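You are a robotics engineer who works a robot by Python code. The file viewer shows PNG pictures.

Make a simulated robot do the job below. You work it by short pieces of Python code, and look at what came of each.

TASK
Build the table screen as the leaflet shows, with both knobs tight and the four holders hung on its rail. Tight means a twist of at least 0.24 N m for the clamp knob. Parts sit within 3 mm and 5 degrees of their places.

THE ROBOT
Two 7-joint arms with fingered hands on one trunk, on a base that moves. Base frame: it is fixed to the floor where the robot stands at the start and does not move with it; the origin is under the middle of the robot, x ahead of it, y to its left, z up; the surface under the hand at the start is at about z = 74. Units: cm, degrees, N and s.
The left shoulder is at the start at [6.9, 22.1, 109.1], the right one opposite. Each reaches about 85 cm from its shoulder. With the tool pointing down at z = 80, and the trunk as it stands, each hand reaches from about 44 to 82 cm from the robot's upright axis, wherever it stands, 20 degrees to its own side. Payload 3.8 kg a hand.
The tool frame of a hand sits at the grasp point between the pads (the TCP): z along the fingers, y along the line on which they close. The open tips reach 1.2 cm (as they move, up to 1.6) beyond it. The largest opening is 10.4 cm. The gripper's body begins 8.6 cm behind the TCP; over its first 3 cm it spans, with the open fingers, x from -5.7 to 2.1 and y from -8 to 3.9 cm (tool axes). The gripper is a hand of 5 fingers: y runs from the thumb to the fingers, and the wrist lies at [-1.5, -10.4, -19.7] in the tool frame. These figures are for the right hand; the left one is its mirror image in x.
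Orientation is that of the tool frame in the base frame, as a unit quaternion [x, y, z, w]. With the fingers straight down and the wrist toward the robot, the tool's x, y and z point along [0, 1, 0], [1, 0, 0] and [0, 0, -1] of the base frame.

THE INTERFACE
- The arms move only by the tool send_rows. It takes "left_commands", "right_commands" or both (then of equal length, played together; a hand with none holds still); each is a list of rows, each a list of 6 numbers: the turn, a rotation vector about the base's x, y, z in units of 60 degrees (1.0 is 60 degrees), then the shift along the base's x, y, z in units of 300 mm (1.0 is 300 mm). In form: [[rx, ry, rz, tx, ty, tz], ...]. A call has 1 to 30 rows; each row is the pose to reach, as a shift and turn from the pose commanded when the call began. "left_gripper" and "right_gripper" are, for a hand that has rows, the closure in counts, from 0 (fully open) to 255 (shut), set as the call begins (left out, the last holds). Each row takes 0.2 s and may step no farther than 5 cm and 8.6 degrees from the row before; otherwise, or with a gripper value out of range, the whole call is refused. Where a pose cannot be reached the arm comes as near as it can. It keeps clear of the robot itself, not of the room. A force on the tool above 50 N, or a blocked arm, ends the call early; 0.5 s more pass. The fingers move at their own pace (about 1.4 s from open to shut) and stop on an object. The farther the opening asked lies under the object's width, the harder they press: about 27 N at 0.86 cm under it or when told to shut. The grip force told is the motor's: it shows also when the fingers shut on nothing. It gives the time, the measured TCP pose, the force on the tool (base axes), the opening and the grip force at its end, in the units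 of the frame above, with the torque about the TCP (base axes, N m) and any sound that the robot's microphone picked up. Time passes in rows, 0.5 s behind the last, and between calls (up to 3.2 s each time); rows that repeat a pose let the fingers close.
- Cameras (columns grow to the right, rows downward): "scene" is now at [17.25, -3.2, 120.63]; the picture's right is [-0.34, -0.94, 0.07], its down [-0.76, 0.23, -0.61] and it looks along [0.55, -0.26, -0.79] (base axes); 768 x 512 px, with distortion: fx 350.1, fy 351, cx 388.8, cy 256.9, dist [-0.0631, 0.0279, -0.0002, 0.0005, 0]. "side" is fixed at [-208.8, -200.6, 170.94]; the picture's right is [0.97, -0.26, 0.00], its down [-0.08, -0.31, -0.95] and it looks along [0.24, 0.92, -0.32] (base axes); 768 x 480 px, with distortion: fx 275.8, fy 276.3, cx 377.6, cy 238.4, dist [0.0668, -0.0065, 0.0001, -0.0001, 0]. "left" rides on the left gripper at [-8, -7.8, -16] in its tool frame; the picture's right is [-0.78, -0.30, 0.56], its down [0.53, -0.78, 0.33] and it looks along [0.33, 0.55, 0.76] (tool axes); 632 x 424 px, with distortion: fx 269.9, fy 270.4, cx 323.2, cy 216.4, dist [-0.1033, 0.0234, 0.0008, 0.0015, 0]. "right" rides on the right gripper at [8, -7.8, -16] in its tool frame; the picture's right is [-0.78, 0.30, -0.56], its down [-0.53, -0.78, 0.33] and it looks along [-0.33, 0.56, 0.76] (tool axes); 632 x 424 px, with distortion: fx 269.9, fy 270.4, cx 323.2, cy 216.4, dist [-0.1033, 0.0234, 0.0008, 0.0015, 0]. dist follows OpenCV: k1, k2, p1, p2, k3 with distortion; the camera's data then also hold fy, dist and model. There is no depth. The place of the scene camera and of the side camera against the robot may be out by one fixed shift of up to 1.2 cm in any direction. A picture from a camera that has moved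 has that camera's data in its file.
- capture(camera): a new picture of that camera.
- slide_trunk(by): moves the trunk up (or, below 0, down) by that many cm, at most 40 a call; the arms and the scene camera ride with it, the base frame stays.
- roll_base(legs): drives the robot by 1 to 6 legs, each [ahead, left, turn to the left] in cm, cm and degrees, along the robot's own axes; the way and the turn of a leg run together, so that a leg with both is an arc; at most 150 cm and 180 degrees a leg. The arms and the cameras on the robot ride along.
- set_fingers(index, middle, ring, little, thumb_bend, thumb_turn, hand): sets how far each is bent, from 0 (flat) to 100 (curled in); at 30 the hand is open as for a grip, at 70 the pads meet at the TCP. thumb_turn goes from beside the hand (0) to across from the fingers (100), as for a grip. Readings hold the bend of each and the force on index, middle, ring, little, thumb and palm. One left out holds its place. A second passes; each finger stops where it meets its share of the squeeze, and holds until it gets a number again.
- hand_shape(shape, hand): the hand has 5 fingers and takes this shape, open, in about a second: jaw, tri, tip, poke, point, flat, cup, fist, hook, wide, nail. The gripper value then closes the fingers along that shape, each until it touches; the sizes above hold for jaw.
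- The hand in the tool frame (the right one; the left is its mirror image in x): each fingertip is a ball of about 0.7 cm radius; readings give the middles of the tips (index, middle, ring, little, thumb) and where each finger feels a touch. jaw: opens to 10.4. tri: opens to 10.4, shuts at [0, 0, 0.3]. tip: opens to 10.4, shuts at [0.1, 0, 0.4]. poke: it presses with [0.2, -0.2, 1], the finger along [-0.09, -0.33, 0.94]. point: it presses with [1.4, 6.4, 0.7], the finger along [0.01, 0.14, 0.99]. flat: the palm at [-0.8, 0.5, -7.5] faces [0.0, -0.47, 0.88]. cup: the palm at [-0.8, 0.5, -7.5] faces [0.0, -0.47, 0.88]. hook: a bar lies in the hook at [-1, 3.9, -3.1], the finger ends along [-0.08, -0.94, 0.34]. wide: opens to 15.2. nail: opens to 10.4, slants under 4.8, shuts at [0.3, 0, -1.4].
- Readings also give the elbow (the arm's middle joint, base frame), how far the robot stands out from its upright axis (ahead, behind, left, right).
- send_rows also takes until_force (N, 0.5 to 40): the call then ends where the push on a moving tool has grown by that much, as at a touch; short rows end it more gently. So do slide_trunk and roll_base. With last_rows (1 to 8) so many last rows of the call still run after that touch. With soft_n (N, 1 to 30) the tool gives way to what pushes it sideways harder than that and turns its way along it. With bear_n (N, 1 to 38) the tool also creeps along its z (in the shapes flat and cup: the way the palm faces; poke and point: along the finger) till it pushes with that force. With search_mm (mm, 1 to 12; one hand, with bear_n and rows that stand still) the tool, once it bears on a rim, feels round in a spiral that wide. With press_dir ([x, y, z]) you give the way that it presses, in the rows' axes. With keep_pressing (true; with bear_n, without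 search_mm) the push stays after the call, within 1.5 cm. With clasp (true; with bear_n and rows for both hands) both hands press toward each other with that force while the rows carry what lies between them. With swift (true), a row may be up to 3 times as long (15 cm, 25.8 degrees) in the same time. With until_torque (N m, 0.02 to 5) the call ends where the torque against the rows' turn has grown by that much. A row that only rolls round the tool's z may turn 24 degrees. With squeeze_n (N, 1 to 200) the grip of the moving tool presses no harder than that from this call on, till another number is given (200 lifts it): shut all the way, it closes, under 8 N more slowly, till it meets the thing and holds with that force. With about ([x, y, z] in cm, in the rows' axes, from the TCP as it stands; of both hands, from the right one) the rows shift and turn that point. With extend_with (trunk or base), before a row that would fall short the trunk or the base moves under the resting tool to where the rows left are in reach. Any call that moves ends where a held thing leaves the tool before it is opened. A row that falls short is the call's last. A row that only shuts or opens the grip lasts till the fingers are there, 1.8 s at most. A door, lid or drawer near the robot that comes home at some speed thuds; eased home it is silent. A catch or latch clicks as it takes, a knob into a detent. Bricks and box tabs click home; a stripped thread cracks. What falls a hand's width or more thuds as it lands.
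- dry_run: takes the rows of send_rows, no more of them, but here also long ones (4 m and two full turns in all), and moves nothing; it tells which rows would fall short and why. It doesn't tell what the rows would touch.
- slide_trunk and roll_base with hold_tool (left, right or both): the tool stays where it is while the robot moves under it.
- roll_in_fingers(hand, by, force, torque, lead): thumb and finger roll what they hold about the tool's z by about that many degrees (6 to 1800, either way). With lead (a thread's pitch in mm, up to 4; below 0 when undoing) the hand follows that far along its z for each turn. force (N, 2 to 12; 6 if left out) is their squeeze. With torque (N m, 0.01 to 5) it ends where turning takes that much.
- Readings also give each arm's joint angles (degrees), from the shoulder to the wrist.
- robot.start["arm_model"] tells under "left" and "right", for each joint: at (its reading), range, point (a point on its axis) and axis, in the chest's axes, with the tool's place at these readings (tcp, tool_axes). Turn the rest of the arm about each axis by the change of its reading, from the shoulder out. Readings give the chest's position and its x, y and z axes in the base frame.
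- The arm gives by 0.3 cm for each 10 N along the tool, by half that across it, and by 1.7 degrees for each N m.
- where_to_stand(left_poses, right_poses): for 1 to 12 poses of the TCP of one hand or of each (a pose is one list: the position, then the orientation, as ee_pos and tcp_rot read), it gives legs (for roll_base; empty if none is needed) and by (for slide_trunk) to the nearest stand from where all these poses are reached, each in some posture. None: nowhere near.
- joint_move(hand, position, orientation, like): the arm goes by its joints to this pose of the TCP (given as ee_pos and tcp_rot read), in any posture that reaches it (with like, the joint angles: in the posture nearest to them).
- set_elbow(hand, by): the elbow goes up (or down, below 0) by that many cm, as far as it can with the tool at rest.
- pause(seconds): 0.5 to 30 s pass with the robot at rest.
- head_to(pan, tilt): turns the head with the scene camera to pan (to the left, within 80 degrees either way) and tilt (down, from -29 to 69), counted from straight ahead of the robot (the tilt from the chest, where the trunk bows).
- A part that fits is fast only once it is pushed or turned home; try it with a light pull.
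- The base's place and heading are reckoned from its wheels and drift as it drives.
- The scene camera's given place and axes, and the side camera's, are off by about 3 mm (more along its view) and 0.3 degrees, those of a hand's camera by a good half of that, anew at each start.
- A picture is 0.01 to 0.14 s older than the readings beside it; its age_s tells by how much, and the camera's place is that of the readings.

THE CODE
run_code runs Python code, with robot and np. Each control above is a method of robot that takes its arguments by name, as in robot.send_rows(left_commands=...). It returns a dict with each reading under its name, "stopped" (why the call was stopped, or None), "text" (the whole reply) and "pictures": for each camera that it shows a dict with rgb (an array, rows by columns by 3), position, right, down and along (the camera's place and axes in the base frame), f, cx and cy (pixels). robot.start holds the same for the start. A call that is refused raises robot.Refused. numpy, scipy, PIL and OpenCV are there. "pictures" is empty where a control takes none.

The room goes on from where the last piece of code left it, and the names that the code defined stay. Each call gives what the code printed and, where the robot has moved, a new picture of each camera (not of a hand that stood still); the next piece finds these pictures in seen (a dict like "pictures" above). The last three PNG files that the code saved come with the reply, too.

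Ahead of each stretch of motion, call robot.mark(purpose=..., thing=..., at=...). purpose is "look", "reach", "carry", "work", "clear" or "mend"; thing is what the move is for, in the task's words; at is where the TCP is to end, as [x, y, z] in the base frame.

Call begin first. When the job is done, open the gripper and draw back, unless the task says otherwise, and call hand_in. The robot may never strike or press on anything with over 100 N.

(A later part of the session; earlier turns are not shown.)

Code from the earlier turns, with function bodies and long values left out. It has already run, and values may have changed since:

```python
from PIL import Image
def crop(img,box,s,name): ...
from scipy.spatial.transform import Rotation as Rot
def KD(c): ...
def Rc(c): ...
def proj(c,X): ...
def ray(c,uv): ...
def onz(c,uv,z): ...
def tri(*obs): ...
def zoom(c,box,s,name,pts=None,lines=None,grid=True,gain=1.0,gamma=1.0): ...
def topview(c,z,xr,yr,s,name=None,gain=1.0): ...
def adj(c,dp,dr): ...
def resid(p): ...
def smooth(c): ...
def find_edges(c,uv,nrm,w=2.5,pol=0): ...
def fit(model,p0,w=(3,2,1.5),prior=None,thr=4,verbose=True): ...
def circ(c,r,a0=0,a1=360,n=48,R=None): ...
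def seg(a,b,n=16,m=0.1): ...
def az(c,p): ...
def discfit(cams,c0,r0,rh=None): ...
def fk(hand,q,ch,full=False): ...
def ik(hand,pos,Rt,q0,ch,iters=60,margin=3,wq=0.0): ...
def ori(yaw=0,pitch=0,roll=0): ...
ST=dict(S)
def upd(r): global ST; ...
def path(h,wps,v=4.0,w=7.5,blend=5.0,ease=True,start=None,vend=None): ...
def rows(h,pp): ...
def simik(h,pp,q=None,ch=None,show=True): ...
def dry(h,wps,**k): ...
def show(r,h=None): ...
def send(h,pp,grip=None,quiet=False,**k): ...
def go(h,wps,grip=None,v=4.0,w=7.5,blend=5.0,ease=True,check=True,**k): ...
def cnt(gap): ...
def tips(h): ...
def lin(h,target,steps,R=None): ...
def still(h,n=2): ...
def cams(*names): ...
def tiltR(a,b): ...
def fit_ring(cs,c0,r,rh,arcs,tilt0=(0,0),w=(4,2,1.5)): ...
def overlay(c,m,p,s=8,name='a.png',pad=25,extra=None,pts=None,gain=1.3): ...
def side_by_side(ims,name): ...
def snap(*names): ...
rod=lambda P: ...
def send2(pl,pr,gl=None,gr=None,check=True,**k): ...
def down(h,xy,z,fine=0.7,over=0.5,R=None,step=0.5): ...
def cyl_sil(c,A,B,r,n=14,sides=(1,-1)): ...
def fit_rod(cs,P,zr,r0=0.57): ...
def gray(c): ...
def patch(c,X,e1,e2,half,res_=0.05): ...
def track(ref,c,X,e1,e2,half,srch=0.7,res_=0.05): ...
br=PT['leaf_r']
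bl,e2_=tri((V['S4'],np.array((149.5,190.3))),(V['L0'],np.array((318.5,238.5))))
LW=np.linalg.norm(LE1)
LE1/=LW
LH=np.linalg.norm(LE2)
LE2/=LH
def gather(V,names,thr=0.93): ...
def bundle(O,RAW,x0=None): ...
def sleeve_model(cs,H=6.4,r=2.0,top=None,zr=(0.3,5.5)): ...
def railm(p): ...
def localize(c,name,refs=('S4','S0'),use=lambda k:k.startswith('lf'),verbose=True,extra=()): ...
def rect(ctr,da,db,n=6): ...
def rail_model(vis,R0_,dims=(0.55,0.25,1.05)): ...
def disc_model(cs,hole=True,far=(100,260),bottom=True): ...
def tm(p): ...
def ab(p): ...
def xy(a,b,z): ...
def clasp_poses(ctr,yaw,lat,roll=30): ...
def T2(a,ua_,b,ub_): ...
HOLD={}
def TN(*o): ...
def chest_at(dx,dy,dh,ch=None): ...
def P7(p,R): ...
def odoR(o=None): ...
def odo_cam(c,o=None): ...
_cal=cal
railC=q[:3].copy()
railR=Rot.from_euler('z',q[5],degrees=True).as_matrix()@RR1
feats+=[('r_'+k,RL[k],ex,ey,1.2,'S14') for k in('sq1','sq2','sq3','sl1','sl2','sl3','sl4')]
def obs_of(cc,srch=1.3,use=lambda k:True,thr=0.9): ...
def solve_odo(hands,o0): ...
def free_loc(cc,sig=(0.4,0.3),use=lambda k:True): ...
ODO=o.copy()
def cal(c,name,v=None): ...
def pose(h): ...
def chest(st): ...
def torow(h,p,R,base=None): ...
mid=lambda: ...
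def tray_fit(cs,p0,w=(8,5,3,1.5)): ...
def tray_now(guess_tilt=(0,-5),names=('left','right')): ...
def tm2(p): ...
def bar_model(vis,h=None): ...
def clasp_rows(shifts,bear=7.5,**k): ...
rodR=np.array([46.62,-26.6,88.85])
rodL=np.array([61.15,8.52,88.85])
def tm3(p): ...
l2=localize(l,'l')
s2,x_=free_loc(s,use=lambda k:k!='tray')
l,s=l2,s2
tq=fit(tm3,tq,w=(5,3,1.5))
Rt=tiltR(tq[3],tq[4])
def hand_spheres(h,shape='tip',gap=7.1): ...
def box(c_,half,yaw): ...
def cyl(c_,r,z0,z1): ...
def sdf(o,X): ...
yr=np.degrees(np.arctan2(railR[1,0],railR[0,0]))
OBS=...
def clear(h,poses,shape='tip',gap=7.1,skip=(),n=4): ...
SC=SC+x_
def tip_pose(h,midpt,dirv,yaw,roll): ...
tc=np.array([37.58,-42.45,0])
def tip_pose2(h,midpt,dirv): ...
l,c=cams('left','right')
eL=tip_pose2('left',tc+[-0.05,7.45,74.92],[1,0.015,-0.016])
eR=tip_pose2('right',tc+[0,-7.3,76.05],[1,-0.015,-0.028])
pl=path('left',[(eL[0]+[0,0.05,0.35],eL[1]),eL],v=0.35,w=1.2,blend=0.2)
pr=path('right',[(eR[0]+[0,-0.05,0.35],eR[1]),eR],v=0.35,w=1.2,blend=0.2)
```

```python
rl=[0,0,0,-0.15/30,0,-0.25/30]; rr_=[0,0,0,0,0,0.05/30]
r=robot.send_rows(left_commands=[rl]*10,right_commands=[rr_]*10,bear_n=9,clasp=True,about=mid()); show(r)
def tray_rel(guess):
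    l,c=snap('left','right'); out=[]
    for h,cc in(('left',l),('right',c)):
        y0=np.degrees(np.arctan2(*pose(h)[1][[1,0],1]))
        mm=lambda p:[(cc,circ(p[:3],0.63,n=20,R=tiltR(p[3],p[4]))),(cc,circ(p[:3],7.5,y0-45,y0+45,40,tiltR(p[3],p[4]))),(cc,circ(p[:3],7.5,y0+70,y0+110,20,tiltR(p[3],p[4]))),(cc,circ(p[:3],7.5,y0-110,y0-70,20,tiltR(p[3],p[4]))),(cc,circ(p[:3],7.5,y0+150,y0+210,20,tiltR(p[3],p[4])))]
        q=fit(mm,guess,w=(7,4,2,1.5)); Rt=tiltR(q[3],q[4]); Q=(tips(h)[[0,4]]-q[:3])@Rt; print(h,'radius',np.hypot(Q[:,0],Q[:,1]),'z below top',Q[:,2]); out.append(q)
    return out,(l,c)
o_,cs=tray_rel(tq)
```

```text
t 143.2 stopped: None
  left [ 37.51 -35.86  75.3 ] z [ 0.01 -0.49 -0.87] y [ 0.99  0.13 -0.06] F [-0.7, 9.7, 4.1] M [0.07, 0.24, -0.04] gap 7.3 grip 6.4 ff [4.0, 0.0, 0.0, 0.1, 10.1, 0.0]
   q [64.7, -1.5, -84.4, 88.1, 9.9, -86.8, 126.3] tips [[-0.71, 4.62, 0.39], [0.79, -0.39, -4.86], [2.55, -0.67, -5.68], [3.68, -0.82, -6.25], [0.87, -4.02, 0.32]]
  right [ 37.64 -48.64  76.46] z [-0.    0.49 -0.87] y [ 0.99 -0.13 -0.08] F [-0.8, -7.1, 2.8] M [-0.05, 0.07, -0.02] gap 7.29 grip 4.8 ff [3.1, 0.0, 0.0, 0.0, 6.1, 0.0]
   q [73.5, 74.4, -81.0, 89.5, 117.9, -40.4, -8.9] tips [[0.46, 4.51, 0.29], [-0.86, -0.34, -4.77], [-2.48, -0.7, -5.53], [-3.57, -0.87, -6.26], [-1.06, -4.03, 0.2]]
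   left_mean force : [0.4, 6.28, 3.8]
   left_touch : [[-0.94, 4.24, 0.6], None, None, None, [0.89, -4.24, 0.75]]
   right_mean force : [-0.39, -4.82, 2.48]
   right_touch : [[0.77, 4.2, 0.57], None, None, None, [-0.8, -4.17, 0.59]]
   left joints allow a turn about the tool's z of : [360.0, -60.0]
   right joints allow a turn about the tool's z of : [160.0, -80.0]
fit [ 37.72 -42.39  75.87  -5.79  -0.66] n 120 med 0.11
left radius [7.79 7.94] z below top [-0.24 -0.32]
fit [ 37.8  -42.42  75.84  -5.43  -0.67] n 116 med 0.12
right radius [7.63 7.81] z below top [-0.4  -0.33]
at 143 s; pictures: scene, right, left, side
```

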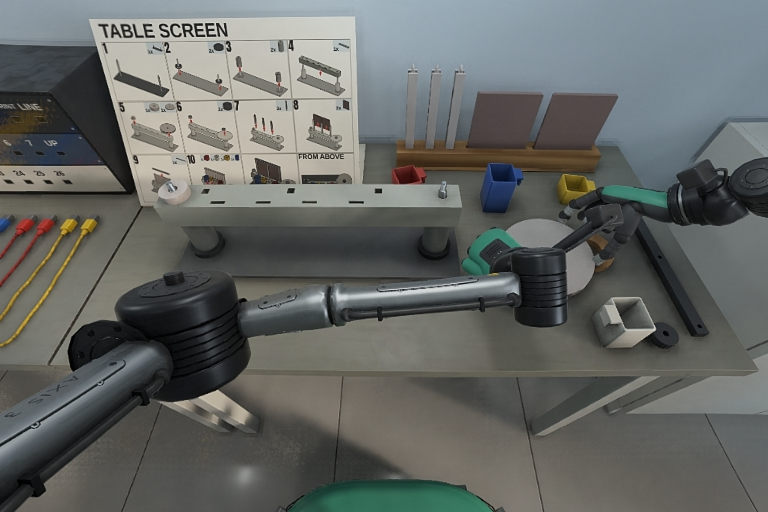

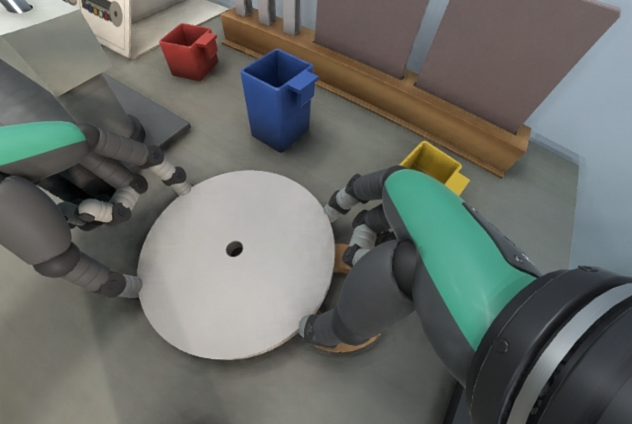

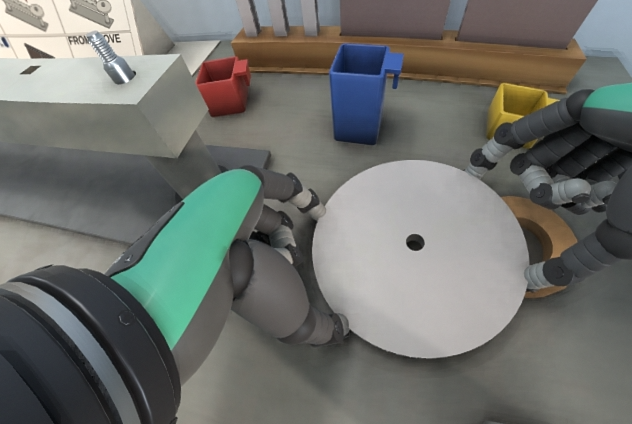

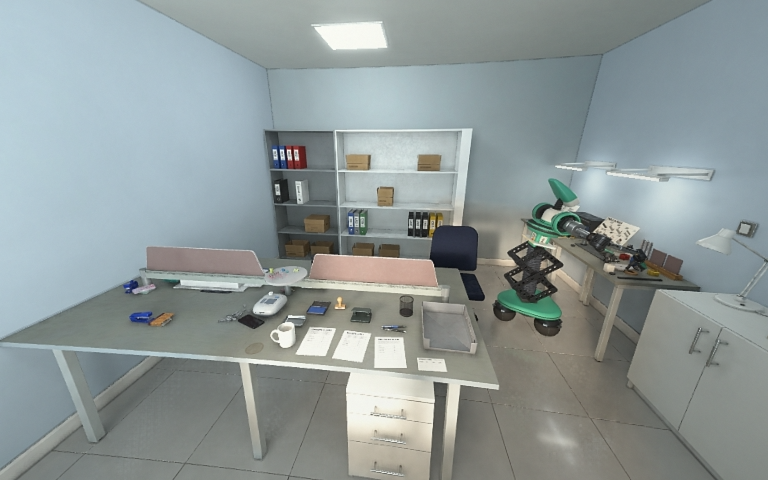

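```python
import inspect
l,r_,c=snap('left','right','scene')
side_by_side([Image.fromarray(l['rgb']),Image.fromarray(r_['rgb'])],'a.png')
Image.fromarray(c['rgb']).resize((1152,768),Image.LANCZOS).save('b.png')
print(ST)
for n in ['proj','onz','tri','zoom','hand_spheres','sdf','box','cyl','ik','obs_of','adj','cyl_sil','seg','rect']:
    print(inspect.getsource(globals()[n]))
```

```text
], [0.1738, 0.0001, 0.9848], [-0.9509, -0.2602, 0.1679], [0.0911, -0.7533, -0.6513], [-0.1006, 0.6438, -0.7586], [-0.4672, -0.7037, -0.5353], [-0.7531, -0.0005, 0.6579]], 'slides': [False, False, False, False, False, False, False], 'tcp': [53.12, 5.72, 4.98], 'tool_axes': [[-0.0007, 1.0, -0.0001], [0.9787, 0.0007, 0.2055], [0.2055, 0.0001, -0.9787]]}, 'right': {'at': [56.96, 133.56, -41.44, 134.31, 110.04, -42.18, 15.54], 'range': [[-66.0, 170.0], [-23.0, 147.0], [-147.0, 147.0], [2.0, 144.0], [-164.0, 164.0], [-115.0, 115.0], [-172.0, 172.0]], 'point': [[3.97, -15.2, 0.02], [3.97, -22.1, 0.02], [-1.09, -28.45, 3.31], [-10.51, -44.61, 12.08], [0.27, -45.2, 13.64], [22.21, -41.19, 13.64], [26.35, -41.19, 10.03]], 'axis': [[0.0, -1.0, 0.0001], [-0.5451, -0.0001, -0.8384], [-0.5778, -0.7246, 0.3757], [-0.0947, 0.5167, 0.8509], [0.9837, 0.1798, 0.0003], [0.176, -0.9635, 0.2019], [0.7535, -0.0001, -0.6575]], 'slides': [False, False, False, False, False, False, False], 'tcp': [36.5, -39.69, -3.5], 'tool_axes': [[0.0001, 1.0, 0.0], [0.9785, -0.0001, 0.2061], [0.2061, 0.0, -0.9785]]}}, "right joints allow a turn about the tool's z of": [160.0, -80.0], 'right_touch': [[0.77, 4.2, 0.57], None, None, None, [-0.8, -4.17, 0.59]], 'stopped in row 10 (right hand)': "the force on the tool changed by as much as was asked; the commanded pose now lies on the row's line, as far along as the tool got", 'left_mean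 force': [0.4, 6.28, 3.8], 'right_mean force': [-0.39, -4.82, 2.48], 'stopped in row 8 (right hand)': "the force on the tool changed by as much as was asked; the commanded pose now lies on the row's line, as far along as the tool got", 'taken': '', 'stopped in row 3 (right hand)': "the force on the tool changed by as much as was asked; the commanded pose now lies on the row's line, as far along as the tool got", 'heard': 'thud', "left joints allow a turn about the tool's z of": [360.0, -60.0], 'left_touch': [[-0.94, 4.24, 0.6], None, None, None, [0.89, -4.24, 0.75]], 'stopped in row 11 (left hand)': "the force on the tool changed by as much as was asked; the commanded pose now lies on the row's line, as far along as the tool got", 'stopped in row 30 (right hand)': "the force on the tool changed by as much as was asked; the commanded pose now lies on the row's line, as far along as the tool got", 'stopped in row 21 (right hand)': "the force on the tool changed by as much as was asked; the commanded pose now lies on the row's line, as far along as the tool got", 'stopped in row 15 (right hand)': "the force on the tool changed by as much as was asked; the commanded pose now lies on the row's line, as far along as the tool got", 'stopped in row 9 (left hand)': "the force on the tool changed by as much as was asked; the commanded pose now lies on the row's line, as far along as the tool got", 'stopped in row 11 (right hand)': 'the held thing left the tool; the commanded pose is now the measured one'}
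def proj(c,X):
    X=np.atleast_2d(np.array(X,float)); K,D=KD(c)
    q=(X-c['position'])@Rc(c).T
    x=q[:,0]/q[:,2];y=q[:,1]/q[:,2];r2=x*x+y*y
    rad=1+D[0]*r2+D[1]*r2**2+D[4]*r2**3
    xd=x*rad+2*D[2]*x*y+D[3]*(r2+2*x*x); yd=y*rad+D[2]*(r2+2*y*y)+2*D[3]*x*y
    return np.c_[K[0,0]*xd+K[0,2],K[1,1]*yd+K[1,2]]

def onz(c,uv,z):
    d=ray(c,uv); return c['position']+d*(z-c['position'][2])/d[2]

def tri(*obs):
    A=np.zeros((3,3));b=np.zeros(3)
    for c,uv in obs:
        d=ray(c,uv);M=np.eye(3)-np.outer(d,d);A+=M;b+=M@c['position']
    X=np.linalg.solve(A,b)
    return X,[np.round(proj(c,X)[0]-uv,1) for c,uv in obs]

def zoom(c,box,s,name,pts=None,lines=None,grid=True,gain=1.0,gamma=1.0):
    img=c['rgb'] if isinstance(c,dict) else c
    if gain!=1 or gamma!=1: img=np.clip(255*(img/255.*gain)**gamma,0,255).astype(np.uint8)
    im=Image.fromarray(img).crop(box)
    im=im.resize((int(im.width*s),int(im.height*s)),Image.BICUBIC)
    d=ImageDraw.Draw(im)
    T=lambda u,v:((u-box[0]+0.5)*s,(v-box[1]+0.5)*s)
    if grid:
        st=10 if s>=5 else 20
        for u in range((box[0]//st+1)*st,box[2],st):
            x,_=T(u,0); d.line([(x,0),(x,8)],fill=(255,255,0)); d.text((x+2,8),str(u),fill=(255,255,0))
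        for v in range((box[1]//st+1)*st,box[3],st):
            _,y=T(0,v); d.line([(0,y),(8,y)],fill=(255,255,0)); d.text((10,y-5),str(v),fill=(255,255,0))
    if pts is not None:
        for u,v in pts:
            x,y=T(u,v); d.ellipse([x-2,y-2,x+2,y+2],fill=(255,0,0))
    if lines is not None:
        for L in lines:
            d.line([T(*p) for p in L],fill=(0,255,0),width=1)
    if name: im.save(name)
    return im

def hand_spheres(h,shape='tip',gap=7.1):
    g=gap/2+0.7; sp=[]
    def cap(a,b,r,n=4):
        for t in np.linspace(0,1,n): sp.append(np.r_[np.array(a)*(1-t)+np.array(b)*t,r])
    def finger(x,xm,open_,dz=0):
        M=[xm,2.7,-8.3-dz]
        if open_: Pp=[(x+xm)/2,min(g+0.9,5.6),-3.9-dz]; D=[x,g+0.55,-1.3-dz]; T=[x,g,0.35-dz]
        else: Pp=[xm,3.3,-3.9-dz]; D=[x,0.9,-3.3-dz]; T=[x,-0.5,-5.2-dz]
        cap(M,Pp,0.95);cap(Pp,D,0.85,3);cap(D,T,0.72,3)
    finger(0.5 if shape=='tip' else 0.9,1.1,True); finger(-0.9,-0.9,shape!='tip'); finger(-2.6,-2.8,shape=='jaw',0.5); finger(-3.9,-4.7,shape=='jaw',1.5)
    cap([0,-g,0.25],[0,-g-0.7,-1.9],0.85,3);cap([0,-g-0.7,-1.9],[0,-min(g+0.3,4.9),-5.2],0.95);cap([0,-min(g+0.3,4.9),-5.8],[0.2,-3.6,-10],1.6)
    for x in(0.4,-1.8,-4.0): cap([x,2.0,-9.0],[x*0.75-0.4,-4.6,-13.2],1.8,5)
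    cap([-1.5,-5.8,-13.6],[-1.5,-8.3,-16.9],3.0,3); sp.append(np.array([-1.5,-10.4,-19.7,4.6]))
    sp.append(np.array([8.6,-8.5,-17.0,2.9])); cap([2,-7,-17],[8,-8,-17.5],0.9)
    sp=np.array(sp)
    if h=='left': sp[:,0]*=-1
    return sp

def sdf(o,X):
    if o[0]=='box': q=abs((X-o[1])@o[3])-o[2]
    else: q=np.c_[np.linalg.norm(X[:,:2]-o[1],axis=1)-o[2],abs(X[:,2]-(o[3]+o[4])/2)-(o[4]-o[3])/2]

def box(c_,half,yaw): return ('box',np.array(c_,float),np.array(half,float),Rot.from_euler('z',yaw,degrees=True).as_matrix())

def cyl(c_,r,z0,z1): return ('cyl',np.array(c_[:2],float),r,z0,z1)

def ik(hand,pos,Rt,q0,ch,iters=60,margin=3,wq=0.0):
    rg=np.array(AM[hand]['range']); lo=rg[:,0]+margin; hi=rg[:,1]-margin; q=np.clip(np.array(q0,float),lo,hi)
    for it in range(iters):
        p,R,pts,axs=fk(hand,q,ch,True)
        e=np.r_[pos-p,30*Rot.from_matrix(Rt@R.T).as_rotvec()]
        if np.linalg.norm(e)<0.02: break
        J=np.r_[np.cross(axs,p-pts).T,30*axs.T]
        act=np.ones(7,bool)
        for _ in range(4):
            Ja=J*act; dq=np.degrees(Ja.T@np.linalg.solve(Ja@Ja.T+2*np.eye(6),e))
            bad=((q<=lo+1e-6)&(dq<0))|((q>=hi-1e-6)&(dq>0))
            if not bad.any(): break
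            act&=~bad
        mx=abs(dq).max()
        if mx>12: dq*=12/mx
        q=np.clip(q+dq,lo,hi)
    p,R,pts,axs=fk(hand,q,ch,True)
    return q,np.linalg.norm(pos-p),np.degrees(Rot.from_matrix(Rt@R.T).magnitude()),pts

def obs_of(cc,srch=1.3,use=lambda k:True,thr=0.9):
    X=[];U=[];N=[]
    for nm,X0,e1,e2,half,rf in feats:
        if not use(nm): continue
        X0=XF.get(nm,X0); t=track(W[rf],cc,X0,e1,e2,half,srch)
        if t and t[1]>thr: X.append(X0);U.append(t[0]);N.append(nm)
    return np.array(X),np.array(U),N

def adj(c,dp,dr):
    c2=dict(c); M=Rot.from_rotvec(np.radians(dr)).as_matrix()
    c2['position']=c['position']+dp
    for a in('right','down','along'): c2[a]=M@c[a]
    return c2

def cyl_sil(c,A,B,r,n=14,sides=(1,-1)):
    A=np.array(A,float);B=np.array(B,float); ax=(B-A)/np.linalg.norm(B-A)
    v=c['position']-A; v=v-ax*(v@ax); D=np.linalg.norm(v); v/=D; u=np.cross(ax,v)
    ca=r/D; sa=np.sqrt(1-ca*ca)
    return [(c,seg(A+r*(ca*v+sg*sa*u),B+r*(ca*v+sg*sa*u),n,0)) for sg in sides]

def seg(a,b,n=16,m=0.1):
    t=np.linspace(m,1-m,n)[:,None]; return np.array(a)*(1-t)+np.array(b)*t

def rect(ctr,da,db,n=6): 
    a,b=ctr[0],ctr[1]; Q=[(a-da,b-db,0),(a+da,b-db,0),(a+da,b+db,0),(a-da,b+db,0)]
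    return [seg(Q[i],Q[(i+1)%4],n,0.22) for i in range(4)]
at 143 s; pictures: a.png, b.png
```

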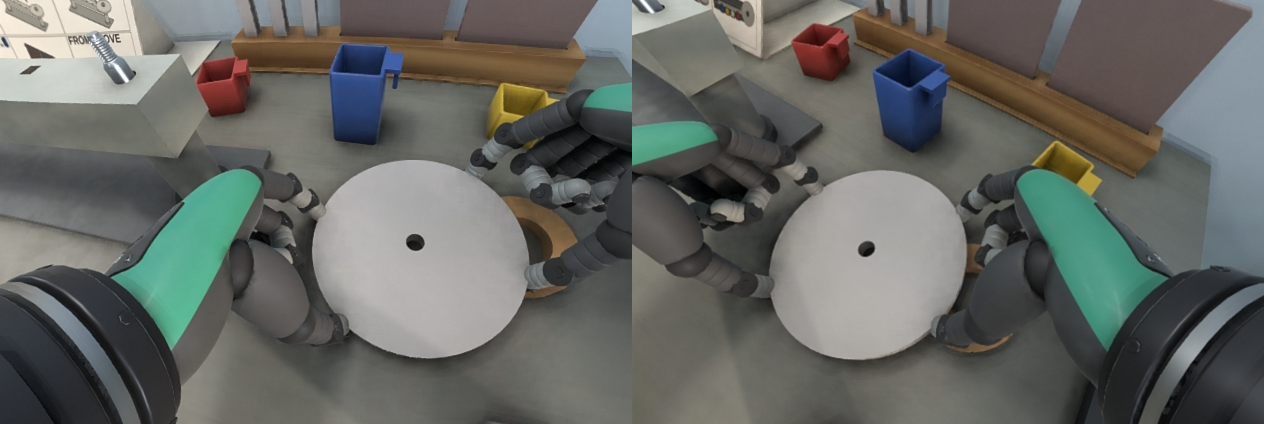

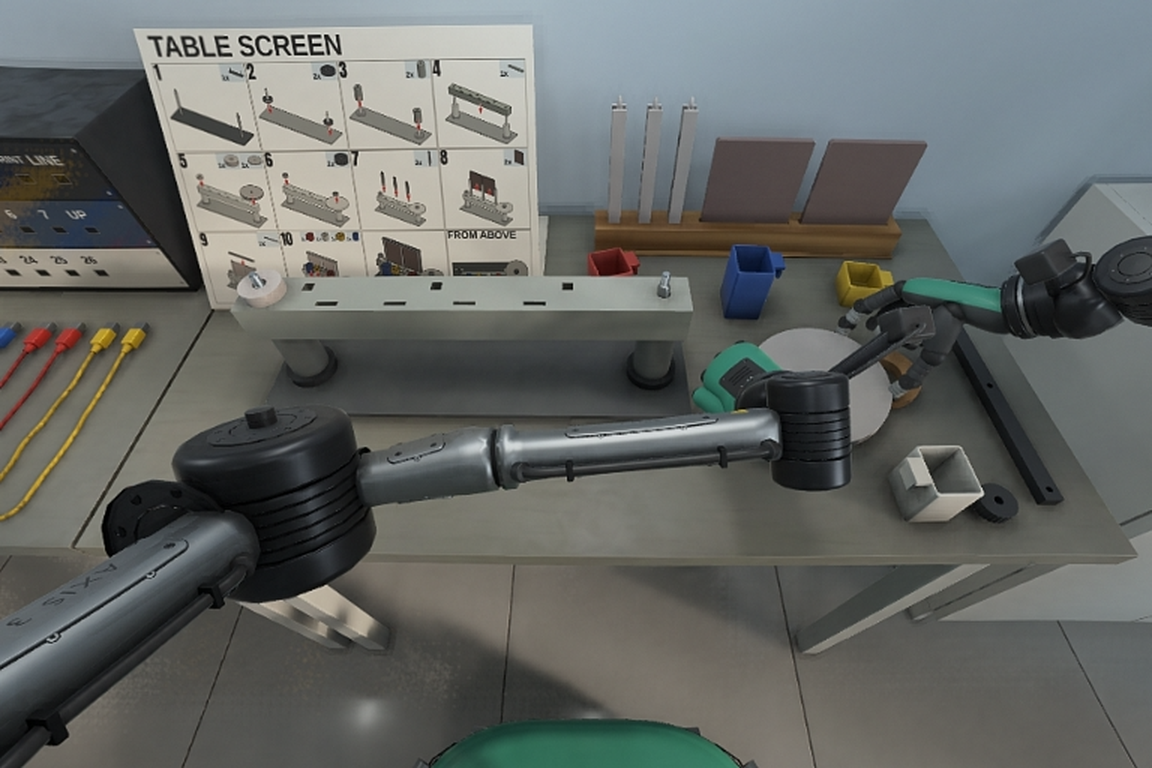

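```python
def clasp2(sl_,sr_,bear=9.5,**k):
    B=odoR().T; f=lambda sh:[[0,0,0,*[float(v) for v in B@np.array(d)/30]] for d in sh]
    r=robot.send_rows(left_commands=f(sl_),right_commands=f(sr_),bear_n=bear,clasp=True,about=mid(),**k); show(r); return r
robot.mark(purpose='carry',thing='round tray',at=[46.6,-26.6,91.2])
zl=[0.2,0.5,0.9,1.35,1.85,2.35,2.85,3.35,3.8,4.1]
zr=[0.05,0.15,0.3,0.5,0.8,1.15,1.65,2.15,2.6,2.9]
r=clasp2([[0,0,z] for z in zl],[[0,0,z] for z in zr],9.5)
print(r['text'][:600])
o,(l,c)=tray_rel([37.76,-42.4,79.2,0,0])
side_by_side([Image.fromarray(l['rgb']),Image.fromarray(c['rgb'])],'a.png')
```

```text
t 145.6 stopped: None
  left [ 37.58 -36.01  79.18] z [ 0.02 -0.49 -0.87] y [ 0.99  0.13 -0.05] F [-1.4, 9.7, -0.5] M [0.04, 0.07, -0.03] gap 7.33 grip 6.4 ff [5.0, 0.0, 0.0, 0.1, 6.9, 0.1]
   q [66.6, -2.2, -81.2, 91.1, 11.4, -91.5, 123.8] tips [[-0.71, 4.7, 0.4], [0.79, -0.39, -4.86], [2.55, -0.67, -5.68], [3.68, -0.82, -6.25], [1.01, -4.0, 0.18]]
  right [ 37.77 -48.82  79.18] z [ 0.    0.49 -0.87] y [ 0.99 -0.14 -0.07] F [1.9, -9.7, -0.8] M [-0.02, -0.03, -0.16] gap 7.34 grip 5.3 ff [7.1, 0.0, 0.0, 0.1, 3.6, 0.0]
   q [75.4, 76.5, -79.6, 92.3, 116.0, -42.4, -5.1] tips [[0.41, 4.66, 0.38], [-0.86, -0.34, -4.77], [-2.48, -0.7, -5.53], [-3.57, -0.87, -6.26], [-1.06, -4.03, 0.2]]
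   left_touch : [[-0.98, 4.37, 0.56], None, None, None, [0.54, -3.81, 0.43]]
   right_touch : [[0.71, 4.32, 0.61], None, None, None, [-0.44, -3.92, 0.38]]
   left joints allow a turn about the tool's z of : [360.0, -60.0]
   right joints allow a turn about the tool's z of : [170.0, -90.0]
time_s: 145.6
left_ee_pos: [37.76, -35.88, 79.18]
left_tcp_rot: [0.631, 0.733, -0.186, 0.175]
left_wrist_force: [-1.4, 9.7, -0.5]
left_moment: [0.04, 0.07, -0.03]
left_finger_gap: 7.33
left_gripper_force: 6.4
left_shape: fingers
left_bend: [39.0, 94.0, 96.0, 97.0, 42.0, 100.0]
left_finger forces: [5.0, 0.0, 0.0, 0.1, 6.9, 0.1]
left_fingertips: [[-0.71, 4.7, 0.4], [0.79, -0.39, -4.86], [2.55, -0.67, -5.68], [3.68, -0.82, -6.25], [1.01, -4.0, 0.18]]
left_touch: [[-0.98, 4.37, 0.56], -, -, -, [0.54, -3.81, 0.43]]
left_joint angles: [66.6, -2.2, -81.2, 91.1, 11.4, -91.5, 123.8]
left_elbow: [35.5, 
fit [ 37.97 -42.51  79.11  -0.53  -0.81] n 118 med 0.11
left radius [7.68 8.1 ] z below top [-0.18 -0.25]
fit [ 37.87 -42.52  79.02  -0.57  -0.87] n 119 med 0.12
right radius [7.87 7.8 ] z below top [-0.45 -0.24]
at 146 s; pictures: scene, right, left, side, a.png
```

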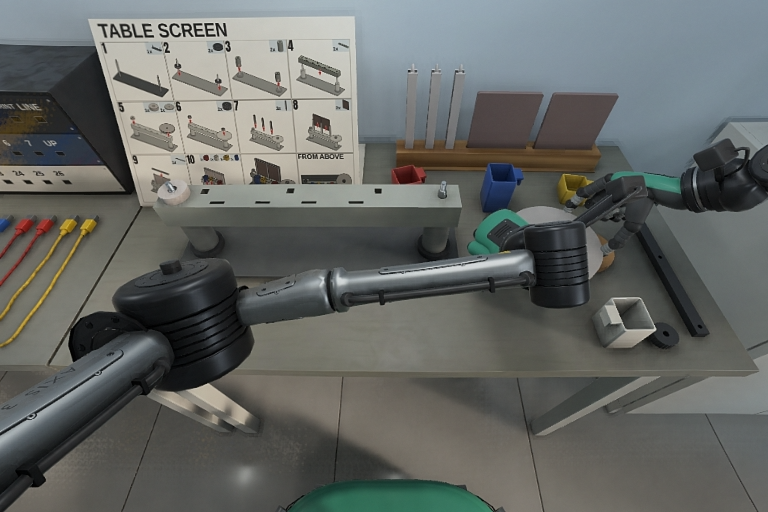

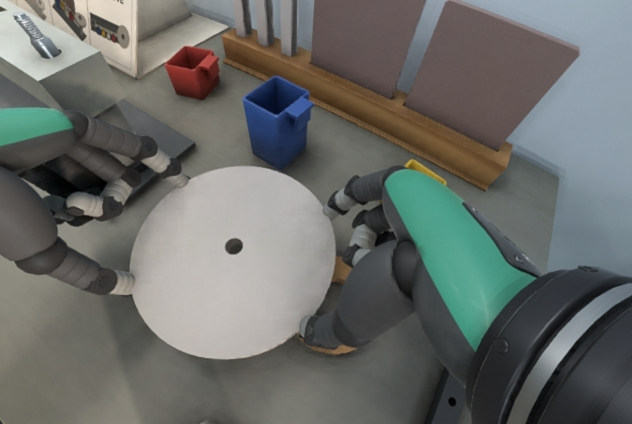

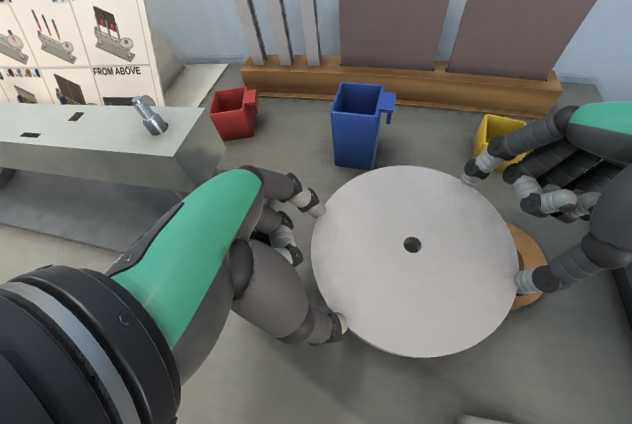

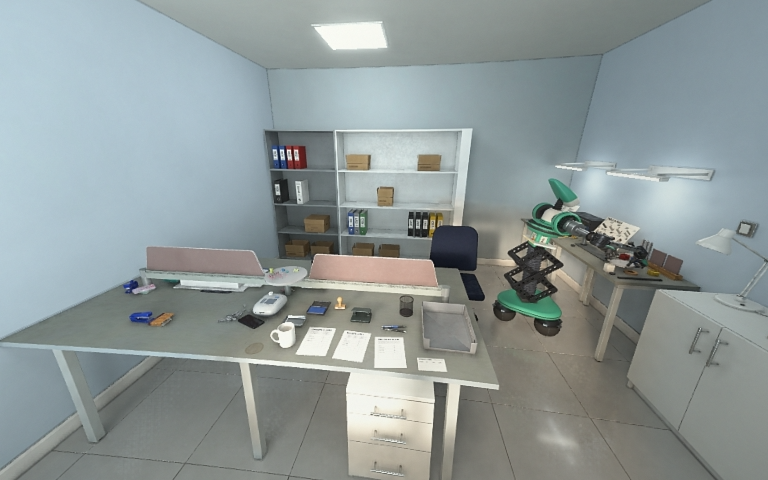

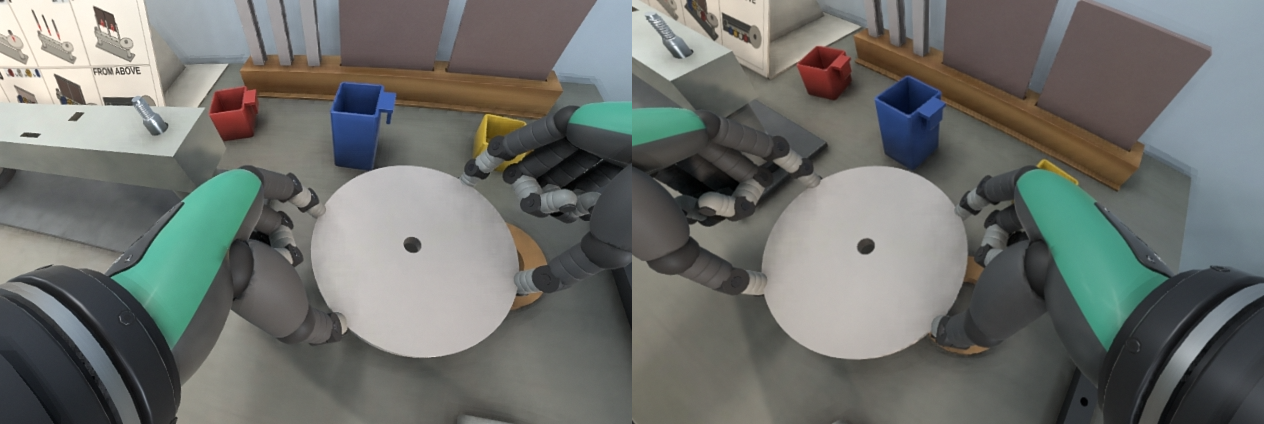

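```python
trayC=(o[0][:3]+o[1][:3])/2
bx=np.array(ST['robot x, y, heading'][:2])+ODO[:2]
print('base',ST['robot x, y, heading'],bx,[ (k,ST[k]) for k in ST if 'stands' in k or 'trunk' in k])
rad_t=trayC[:2]-bx; rad_r=np.array(rodR[:2])-bx
dr=np.linalg.norm(rad_r)-np.linalg.norm(rad_t); u=rad_t/np.linalg.norm(rad_t)
print('dr',dr,'turn',np.degrees(np.arctan2(rad_r[1],rad_r[0])-np.arctan2(rad_t[1],rad_t[0])))
N=22; k=np.arange(N)+.5; sp=np.minimum(1,np.minimum(k/2.5+.1,(N-k)/3+.1)); f=np.cumsum(sp)/sp.sum()
g=np.clip((f-0.25)/0.75,0,1); g=g*g*(3-2*g)
sh=[np.r_[u*dr*gg,12.2*ff] for ff,gg in zip(f,g)]
pl=[(pose('left')[0]+s_,pose('left')[1]) for s_ in sh]; pr=[(pose('right')[0]+s_,pose('right')[1]) for s_ in sh]
print(clear('left',pl,gap=7.3),clear('right',pr,gap=7.3))
d=robot.dry_run(left_commands=rows('left',pl),right_commands=rows('right',pr)); print(d['text'][:400])
simik('left',pl); simik('right',pr)
```

```text
base [-0.09, 0.17, -22.2] [-0.24  0.08] [('trunk travel left (down, up)', [-17.5, 28.1]), ('stands out', [59.5, 36.6, 33.2, 55.9])]
dr -3.259173142560492 turn 18.488888965327046
[('rail', (2.6, 33)), ('slR', (4.0, 33)), ('studR', (5.4, 32)), ('plate', (5.9, 33))] [('yellow', (5.9, 33)), ('yellow_hook', (6.6, 33)), ('white', (7.2, 43)), ('blue_hook', (8.0, 6))]
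every row is in reach
left fingertips at the last pose, as now bent (base frame): [[40.3, -33.9, 91.2], [35.0, -30.7, 95.4], [34.4, -28.9, 95.2], [34.1, -27.6, 95.2], [31.5, -33.5, 91.0]]
right fingertips at the last pose, as now bent (base frame): [[40.3, -45.6, 90.8], [35.1, -48.7, 94.9], [34.6, -50.5, 94.9], [34.3, -51.7, 94.9], [31.4, -45.9, 90.9]]
left q [  74.   -3.  -72.  104.   19. -109.  120.] elbow [37.  4. 96.] err 0.0 0.0 worst 0.01
right q [ 86.  85. -74. 106. 112. -54.  10.] elbow [ -8. -52. 108.] err 0.0 0.0 worst 0.01
at 146 s; pictures: scene, side
```

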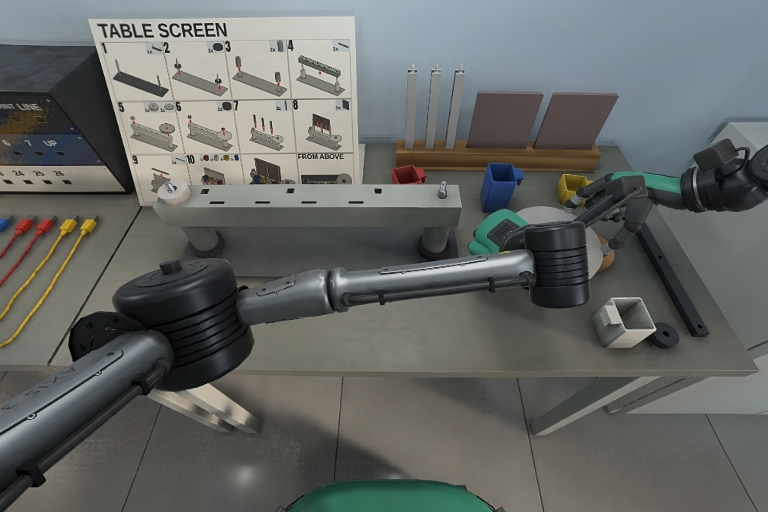

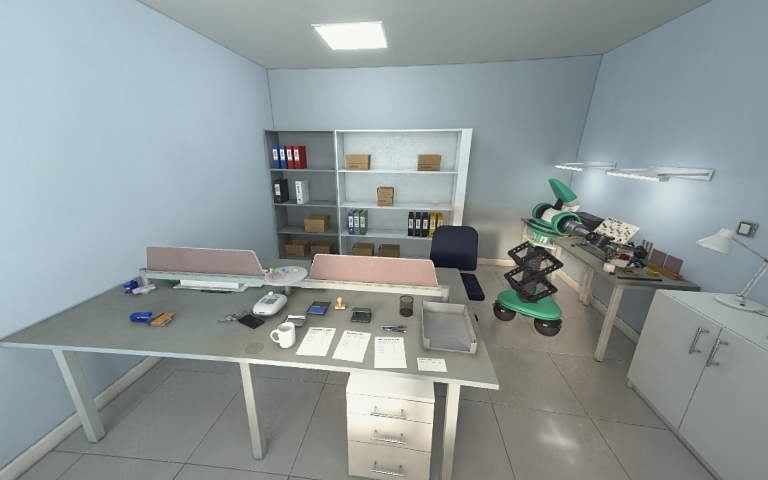

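```python
N=12; k=np.arange(N)+.5; sp=np.minimum(1,np.minimum(k/2.5+.1,(N-k)/3+.1)); f=np.cumsum(sp)/sp.sum()
sh=[np.r_[u*dr*ff,2.5*ff] for ff in f]
pl=[(pose('left')[0]+s_,pose('left')[1]) for s_ in sh]
cl=clear('left',pl,gap=7.3); print(cl); assert cl[0][1][0]>1.5
r=clasp2(sh,sh,9.5)
sep=np.linalg.norm(pose('left')[0]-pose('right')[0]); print('sep',sep)
if r['stopped'] is None and ST['left_wrist_force'][1]>6:
    dz=91.3-(pose('left')[0][2]+pose('right')[0][2])/2
    r=robot.slide_trunk(by=float(dz)); show(r)
    g0=np.r_[(pose('left')[0]+pose('right')[0])/2+[0.25,-0.1,-0.1],0,0]
    o,(l,c)=tray_rel(g0)
```

```text
[('rail', (2.8, 33)), ('slR', (4.0, 33)), ('studR', (5.6, 61)), ('plate', (5.8, 33))]
t 148.3 stopped: None
  left [ 35.47 -33.56  81.69] z [ 0.02 -0.49 -0.87] y [ 0.99  0.13 -0.05] F [-1.2, 8.8, -0.8] M [0.04, -0.01, -0.03] gap 7.26 grip 6.0 ff [5.0, 0.0, 0.0, 0.1, 6.9, 0.1]
   q [66.0, 0.3, -80.3, 100.7, 11.3, -98.6, 124.3] tips [[-0.57, 4.56, 0.47], [0.79, -0.39, -4.86], [2.55, -0.67, -5.68], [3.68, -0.82, -6.25], [0.97, -3.98, 0.34]]
  right [ 35.55 -46.21  81.49] z [ 0.    0.49 -0.87] y [ 0.99 -0.13 -0.07] F [1.6, -9.9, 0.1] M [-0.05, 0.0, -0.09] gap 7.35 grip 5.5 ff [6.2, 0.1, 0.0, 0.0, 4.3, 0.0]
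   q [76.1, 82.5, -78.8, 102.5, 112.6, -42.1, 1.4] tips [[0.41, 4.66, 0.38], [-0.86, -0.34, -4.77], [-2.48, -0.7, -5.53], [-3.57, -0.87, -6.26], [-0.98, -4.11, 0.11]]
   left_touch : [[-0.92, 4.27, 0.65], None, None, None, [0.46, -3.84, 0.45]]
   right_touch : [[0.71, 4.34, 0.61], None, None, None, [-0.61, -3.89, 0.41]]
   left joints allow a turn about the tool's z of : [360.0, -60.0]
   right joints allow a turn about the tool's z of : [190.0, -110.0]
sep 12.65190104292631
t 150.0 stopped: None
  left [ 35.42 -33.59  91.32] z [ 0.02 -0.49 -0.87] y [ 0.99  0.13 -0.06] F [-1.5, 10.1, -0.9] M [0.06, 0.0, -0.03] gap 7.27 grip 6.1 ff [4.8, 0.0, 0.0, 0.1, 7.2, 0.2]
   q [30.2, -12.4, -54.9, 95.1, -19.6, -91.1, 93.1] tips [[-0.6, 4.62, 0.38], [0.79, -0.39, -4.86], [2.55, -0.67, -5.68], [3.68, -0.82, -6.25], [0.97, -3.98, 0.34]]
  right [ 35.56 -46.34  91.33] z [ 0.    0.49 -0.87] y [ 0.99 -0.13 -0.07] F [1.5, -10.1, -0.6] M [-0.07, 0.03, -0.17] gap 7.38 grip 5.6 ff [6.8, 0.1, 0.1, 0.1, 3.9, 0.0]
   q [40.4, 71.1, -42.3, 94.3, 102.0, -51.7, 2.9] tips [[0.41, 4.66, 0.38], [-0.86, -0.34, -4.77], [-2.48, -0.7, -5.53], [-3.57, -0.87, -6.26], [-1.07, -4.16, 0.17]]
   left_touch : [[-0.92, 4.28, 0.58], None, None, None, [0.52, -3.81, 0.54]]
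   right_touch : [[0.78, 4.35, 0.6], None, None, None, [-0.63, -3.93, 0.39]]
fit [ 35.64 -40.08  91.17  -0.45  -0.42] n 120 med 0.11
left radius [7.8 7.9] z below top [-0.12 -0.31]
fit [ 35.73 -40.11  91.2   -0.25  -0.37] n 119 med 0.1
right radius [7.75 7.88] z below top [-0.4  -0.24]
at 150 s; pictures: scene, right, left, side
```

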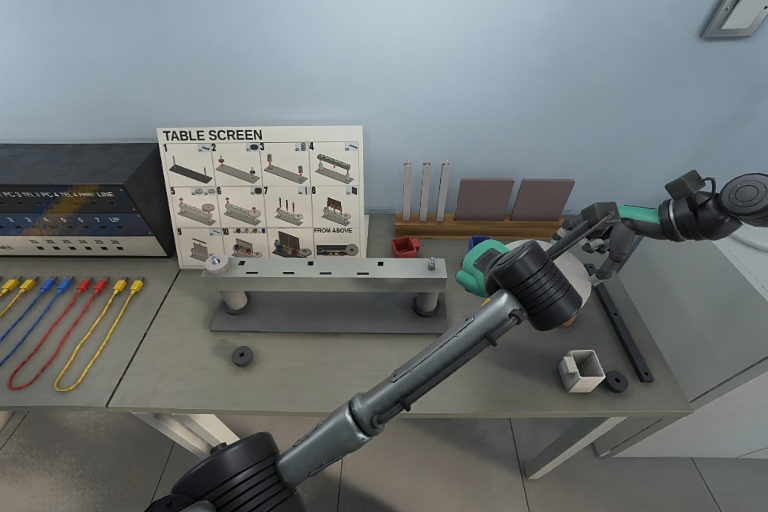

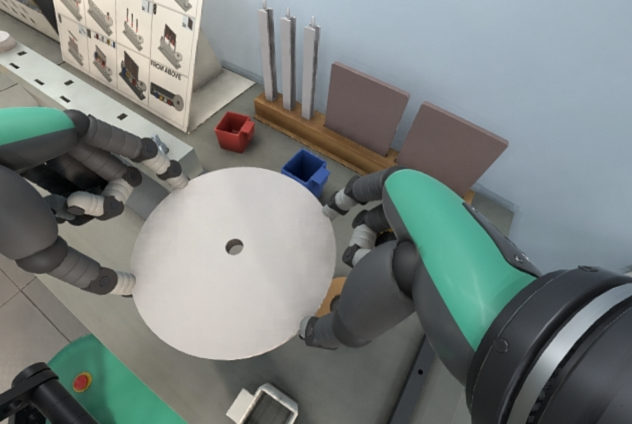

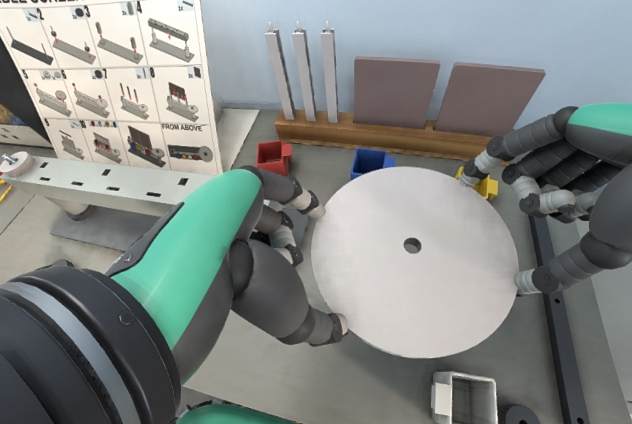

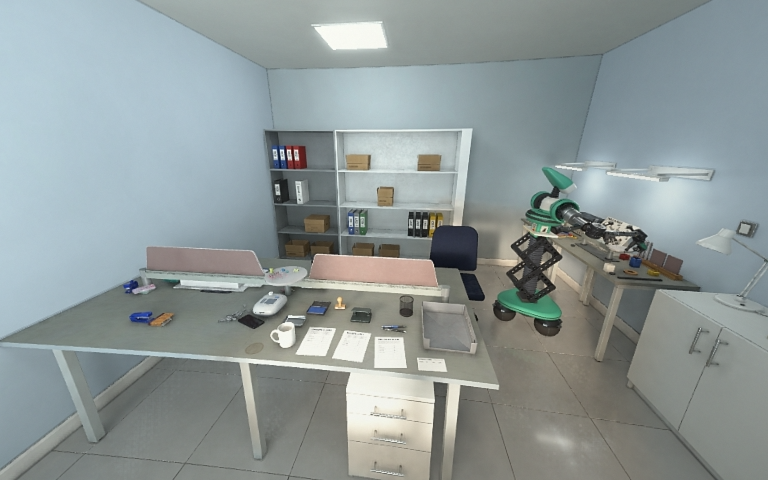

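```python
trayC=(o[0][:3]+o[1][:3])/2
bx=odoR()[:2,:2]@np.array(ST['robot x, y, heading'][:2])+ODO[:2]
rad_t=trayC[:2]-bx; rad_r=np.array(rodR[:2])-bx
dr=np.linalg.norm(rad_r)-np.linalg.norm(rad_t); turn=np.degrees(np.arctan2(rad_r[1],rad_r[0])-np.arctan2(rad_t[1],rad_t[0]))
print(dr,turn,ST['left_elbow'],ST['right_elbow'],ST['trunk travel left (down, up)'],chest(ST))
for t in (0,6,12,turn):
    Rz=Rot.from_euler('z',t,degrees=True).as_matrix(); b3=np.r_[bx,0]
    print(t,[clear(h,[(b3+Rz@(pose(h)[0]-b3),Rz@pose(h)[1])],gap=7.3,n=2) for h in('left','right')],ab(b3+Rz@(np.array(ST['left_elbow'])-b3)))
```

```text
0.03146938875365635 18.540684326253253 [20.8, 6.53, 95.19] [-7.12, -49.88, 111.89] [-27.2, 18.4] (array([ -0.46,  -0.07, 120.02]), array([[ 0.92,  0.37,  0.08],
       [-0.37,  0.93, -0.03],
       [-0.09,  0.  ,  1.  ]]))
0 [[('rail', (7.3, 6)), ('studR', (8.1, 6))], [('white', (11.9, 40)), ('white_hook', (12.5, 40))]] [16.65 14.07 95.19]
6 [[('studR', (3.7, 9)), ('rail', (4.0, 9))], [('blue', (9.9, 9)), ('blue_hook', (10.3, 9))]] [15.08 15.76 95.19]
12 [[('studR', (2.0, 9)), ('rail', (3.8, 9))], [('rail', (7.7, 9)), ('blue', (9.2, 9))]] [13.35 17.28 95.19]
18.540684326253253 [[('rail', (3.8, 9)), ('studR', (6.4, 40))], [('rail', (5.8, 40)), ('studR', (6.1, 40))]] [11.29 18.71 95.19]
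at 150 s; pictures: none, as the robot has not moved
```

```python
robot.mark(purpose='carry',thing='round tray',at=[48.5,-32.5,91.3])
r=robot.roll_base(legs=[[0,0,float(turn)]],until_force=15); show(r); print(ST['robot x, y, heading'])
raw={n:robot.capture(camera=n)['pictures'][n] for n in('left','right','scene')}
lc,rc=_cal(raw['left'],'left'),_cal(raw['right'],'right')
print([f[0] for f in feats])
```

```text
t 153.1 stopped: None
  left [ 44.11 -20.8   91.37] z [ 0.17 -0.46 -0.87] y [ 0.9   0.44 -0.06] F [-4.0, 8.1, -1.0] M [0.04, 0.02, -0.03] gap 7.27 grip 5.7 ff [4.7, 0.0, 0.1, 0.0, 7.0, 0.0]
   q [30.3, -12.5, -54.9, 95.1, -19.7, -91.1, 93.1] tips [[-0.6, 4.62, 0.38], [0.79, -0.39, -4.86], [2.55, -0.67, -5.68], [3.68, -0.82, -6.25], [0.97, -3.98, 0.34]]
  right [ 48.13 -32.78  91.27] z [-0.15  0.47 -0.87] y [ 0.98  0.18 -0.07] F [3.4, -8.5, -1.1] M [-0.02, 0.01, -0.11] gap 7.38 grip 4.9 ff [6.6, 0.0, 0.1, 0.0, 3.9, 0.1]
   q [40.4, 71.1, -42.3, 94.3, 102.0, -51.7, 2.9] tips [[0.41, 4.66, 0.38], [-0.86, -0.34, -4.77], [-2.48, -0.7, -5.53], [-3.57, -0.87, -6.26], [-1.07, -4.16, 0.17]]
   left_touch : [[-0.85, 4.29, 0.59], None, None, None, [0.5, -3.79, 0.52]]
   right_touch : [[0.82, 4.3, 0.65], None, None, None, [-0.6, -3.93, 0.37]]
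[0.39, -0.34, -3.9]
['lf3_3', 'lf3_9', 'lf3_12', 'lf3_15', 'lf3_18', 'lf3_21', 'lf3_24', 'lf3_27', 'lf6_6', 'lf6_18', 'lf6_27', 'lf9_3', 'lf9_9', 'lf9_12', 'lf9_15', 'lf9_18', 'lf9_21', 'lf9_27', 'lf12_3', 'lf12_9', 'lf12_12', 'lf12_15', 'lf12_18', 'lf12_21', 'lf12_24', 'lf12_27', 'lf15_3', 'lf15_6', 'lf15_9', 'lf15_15', 'lf15_24', 'lf15_27', 'lf18_3', 'lf18_6', 'lf18_9', 'lf18_12', 'lf18_15', 'lf18_18', 'lf18_27', 'lf21_3', 'lf21_9', 'lf21_12', 'lf21_15', 'lf21_18', 'lf21_21', 'lf21_27', 'lf24_3', 'lf24_6', 'lf24_9', 'lf24_12', 'lf24_15', 'lf24_18', 'lf24_21', 'lf24_24', 'lf24_27', 'lf27_3', 'lf27_6', 'lf27_9', 'lf27_12', 'lf27_15', 'lf30_3', 'lf30_6', 'lf30_9', 'lf30_12', 'lf30_18', 'lf30_21', 'lf30_27', 'lf33_3', 'lf33_6', 'lf33_9', 'lf33_12', 'lf33_18', 'lf33_21', 'lf33_24', 'lf33_27', 'lf36_3', 'lf36_9', 'lf36_12', 'lf36_15', 'lf36_21', 'lf36_24', 'lf39_3', 'lf39_6', 'lf39_9', 'lf39_12', 'lf39_15', 'lf39_18', 'lf39_21', 'lf39_24', 'lf39_27', 'tray', 'bar0', 'bar1', 'r_sq1', 'r_sq2', 'r_sq3', 'r_sl1', 'r_sl2', 'r_sl3', 'r_sl4']
at 153 s; pictures: scene, right, left, side
```

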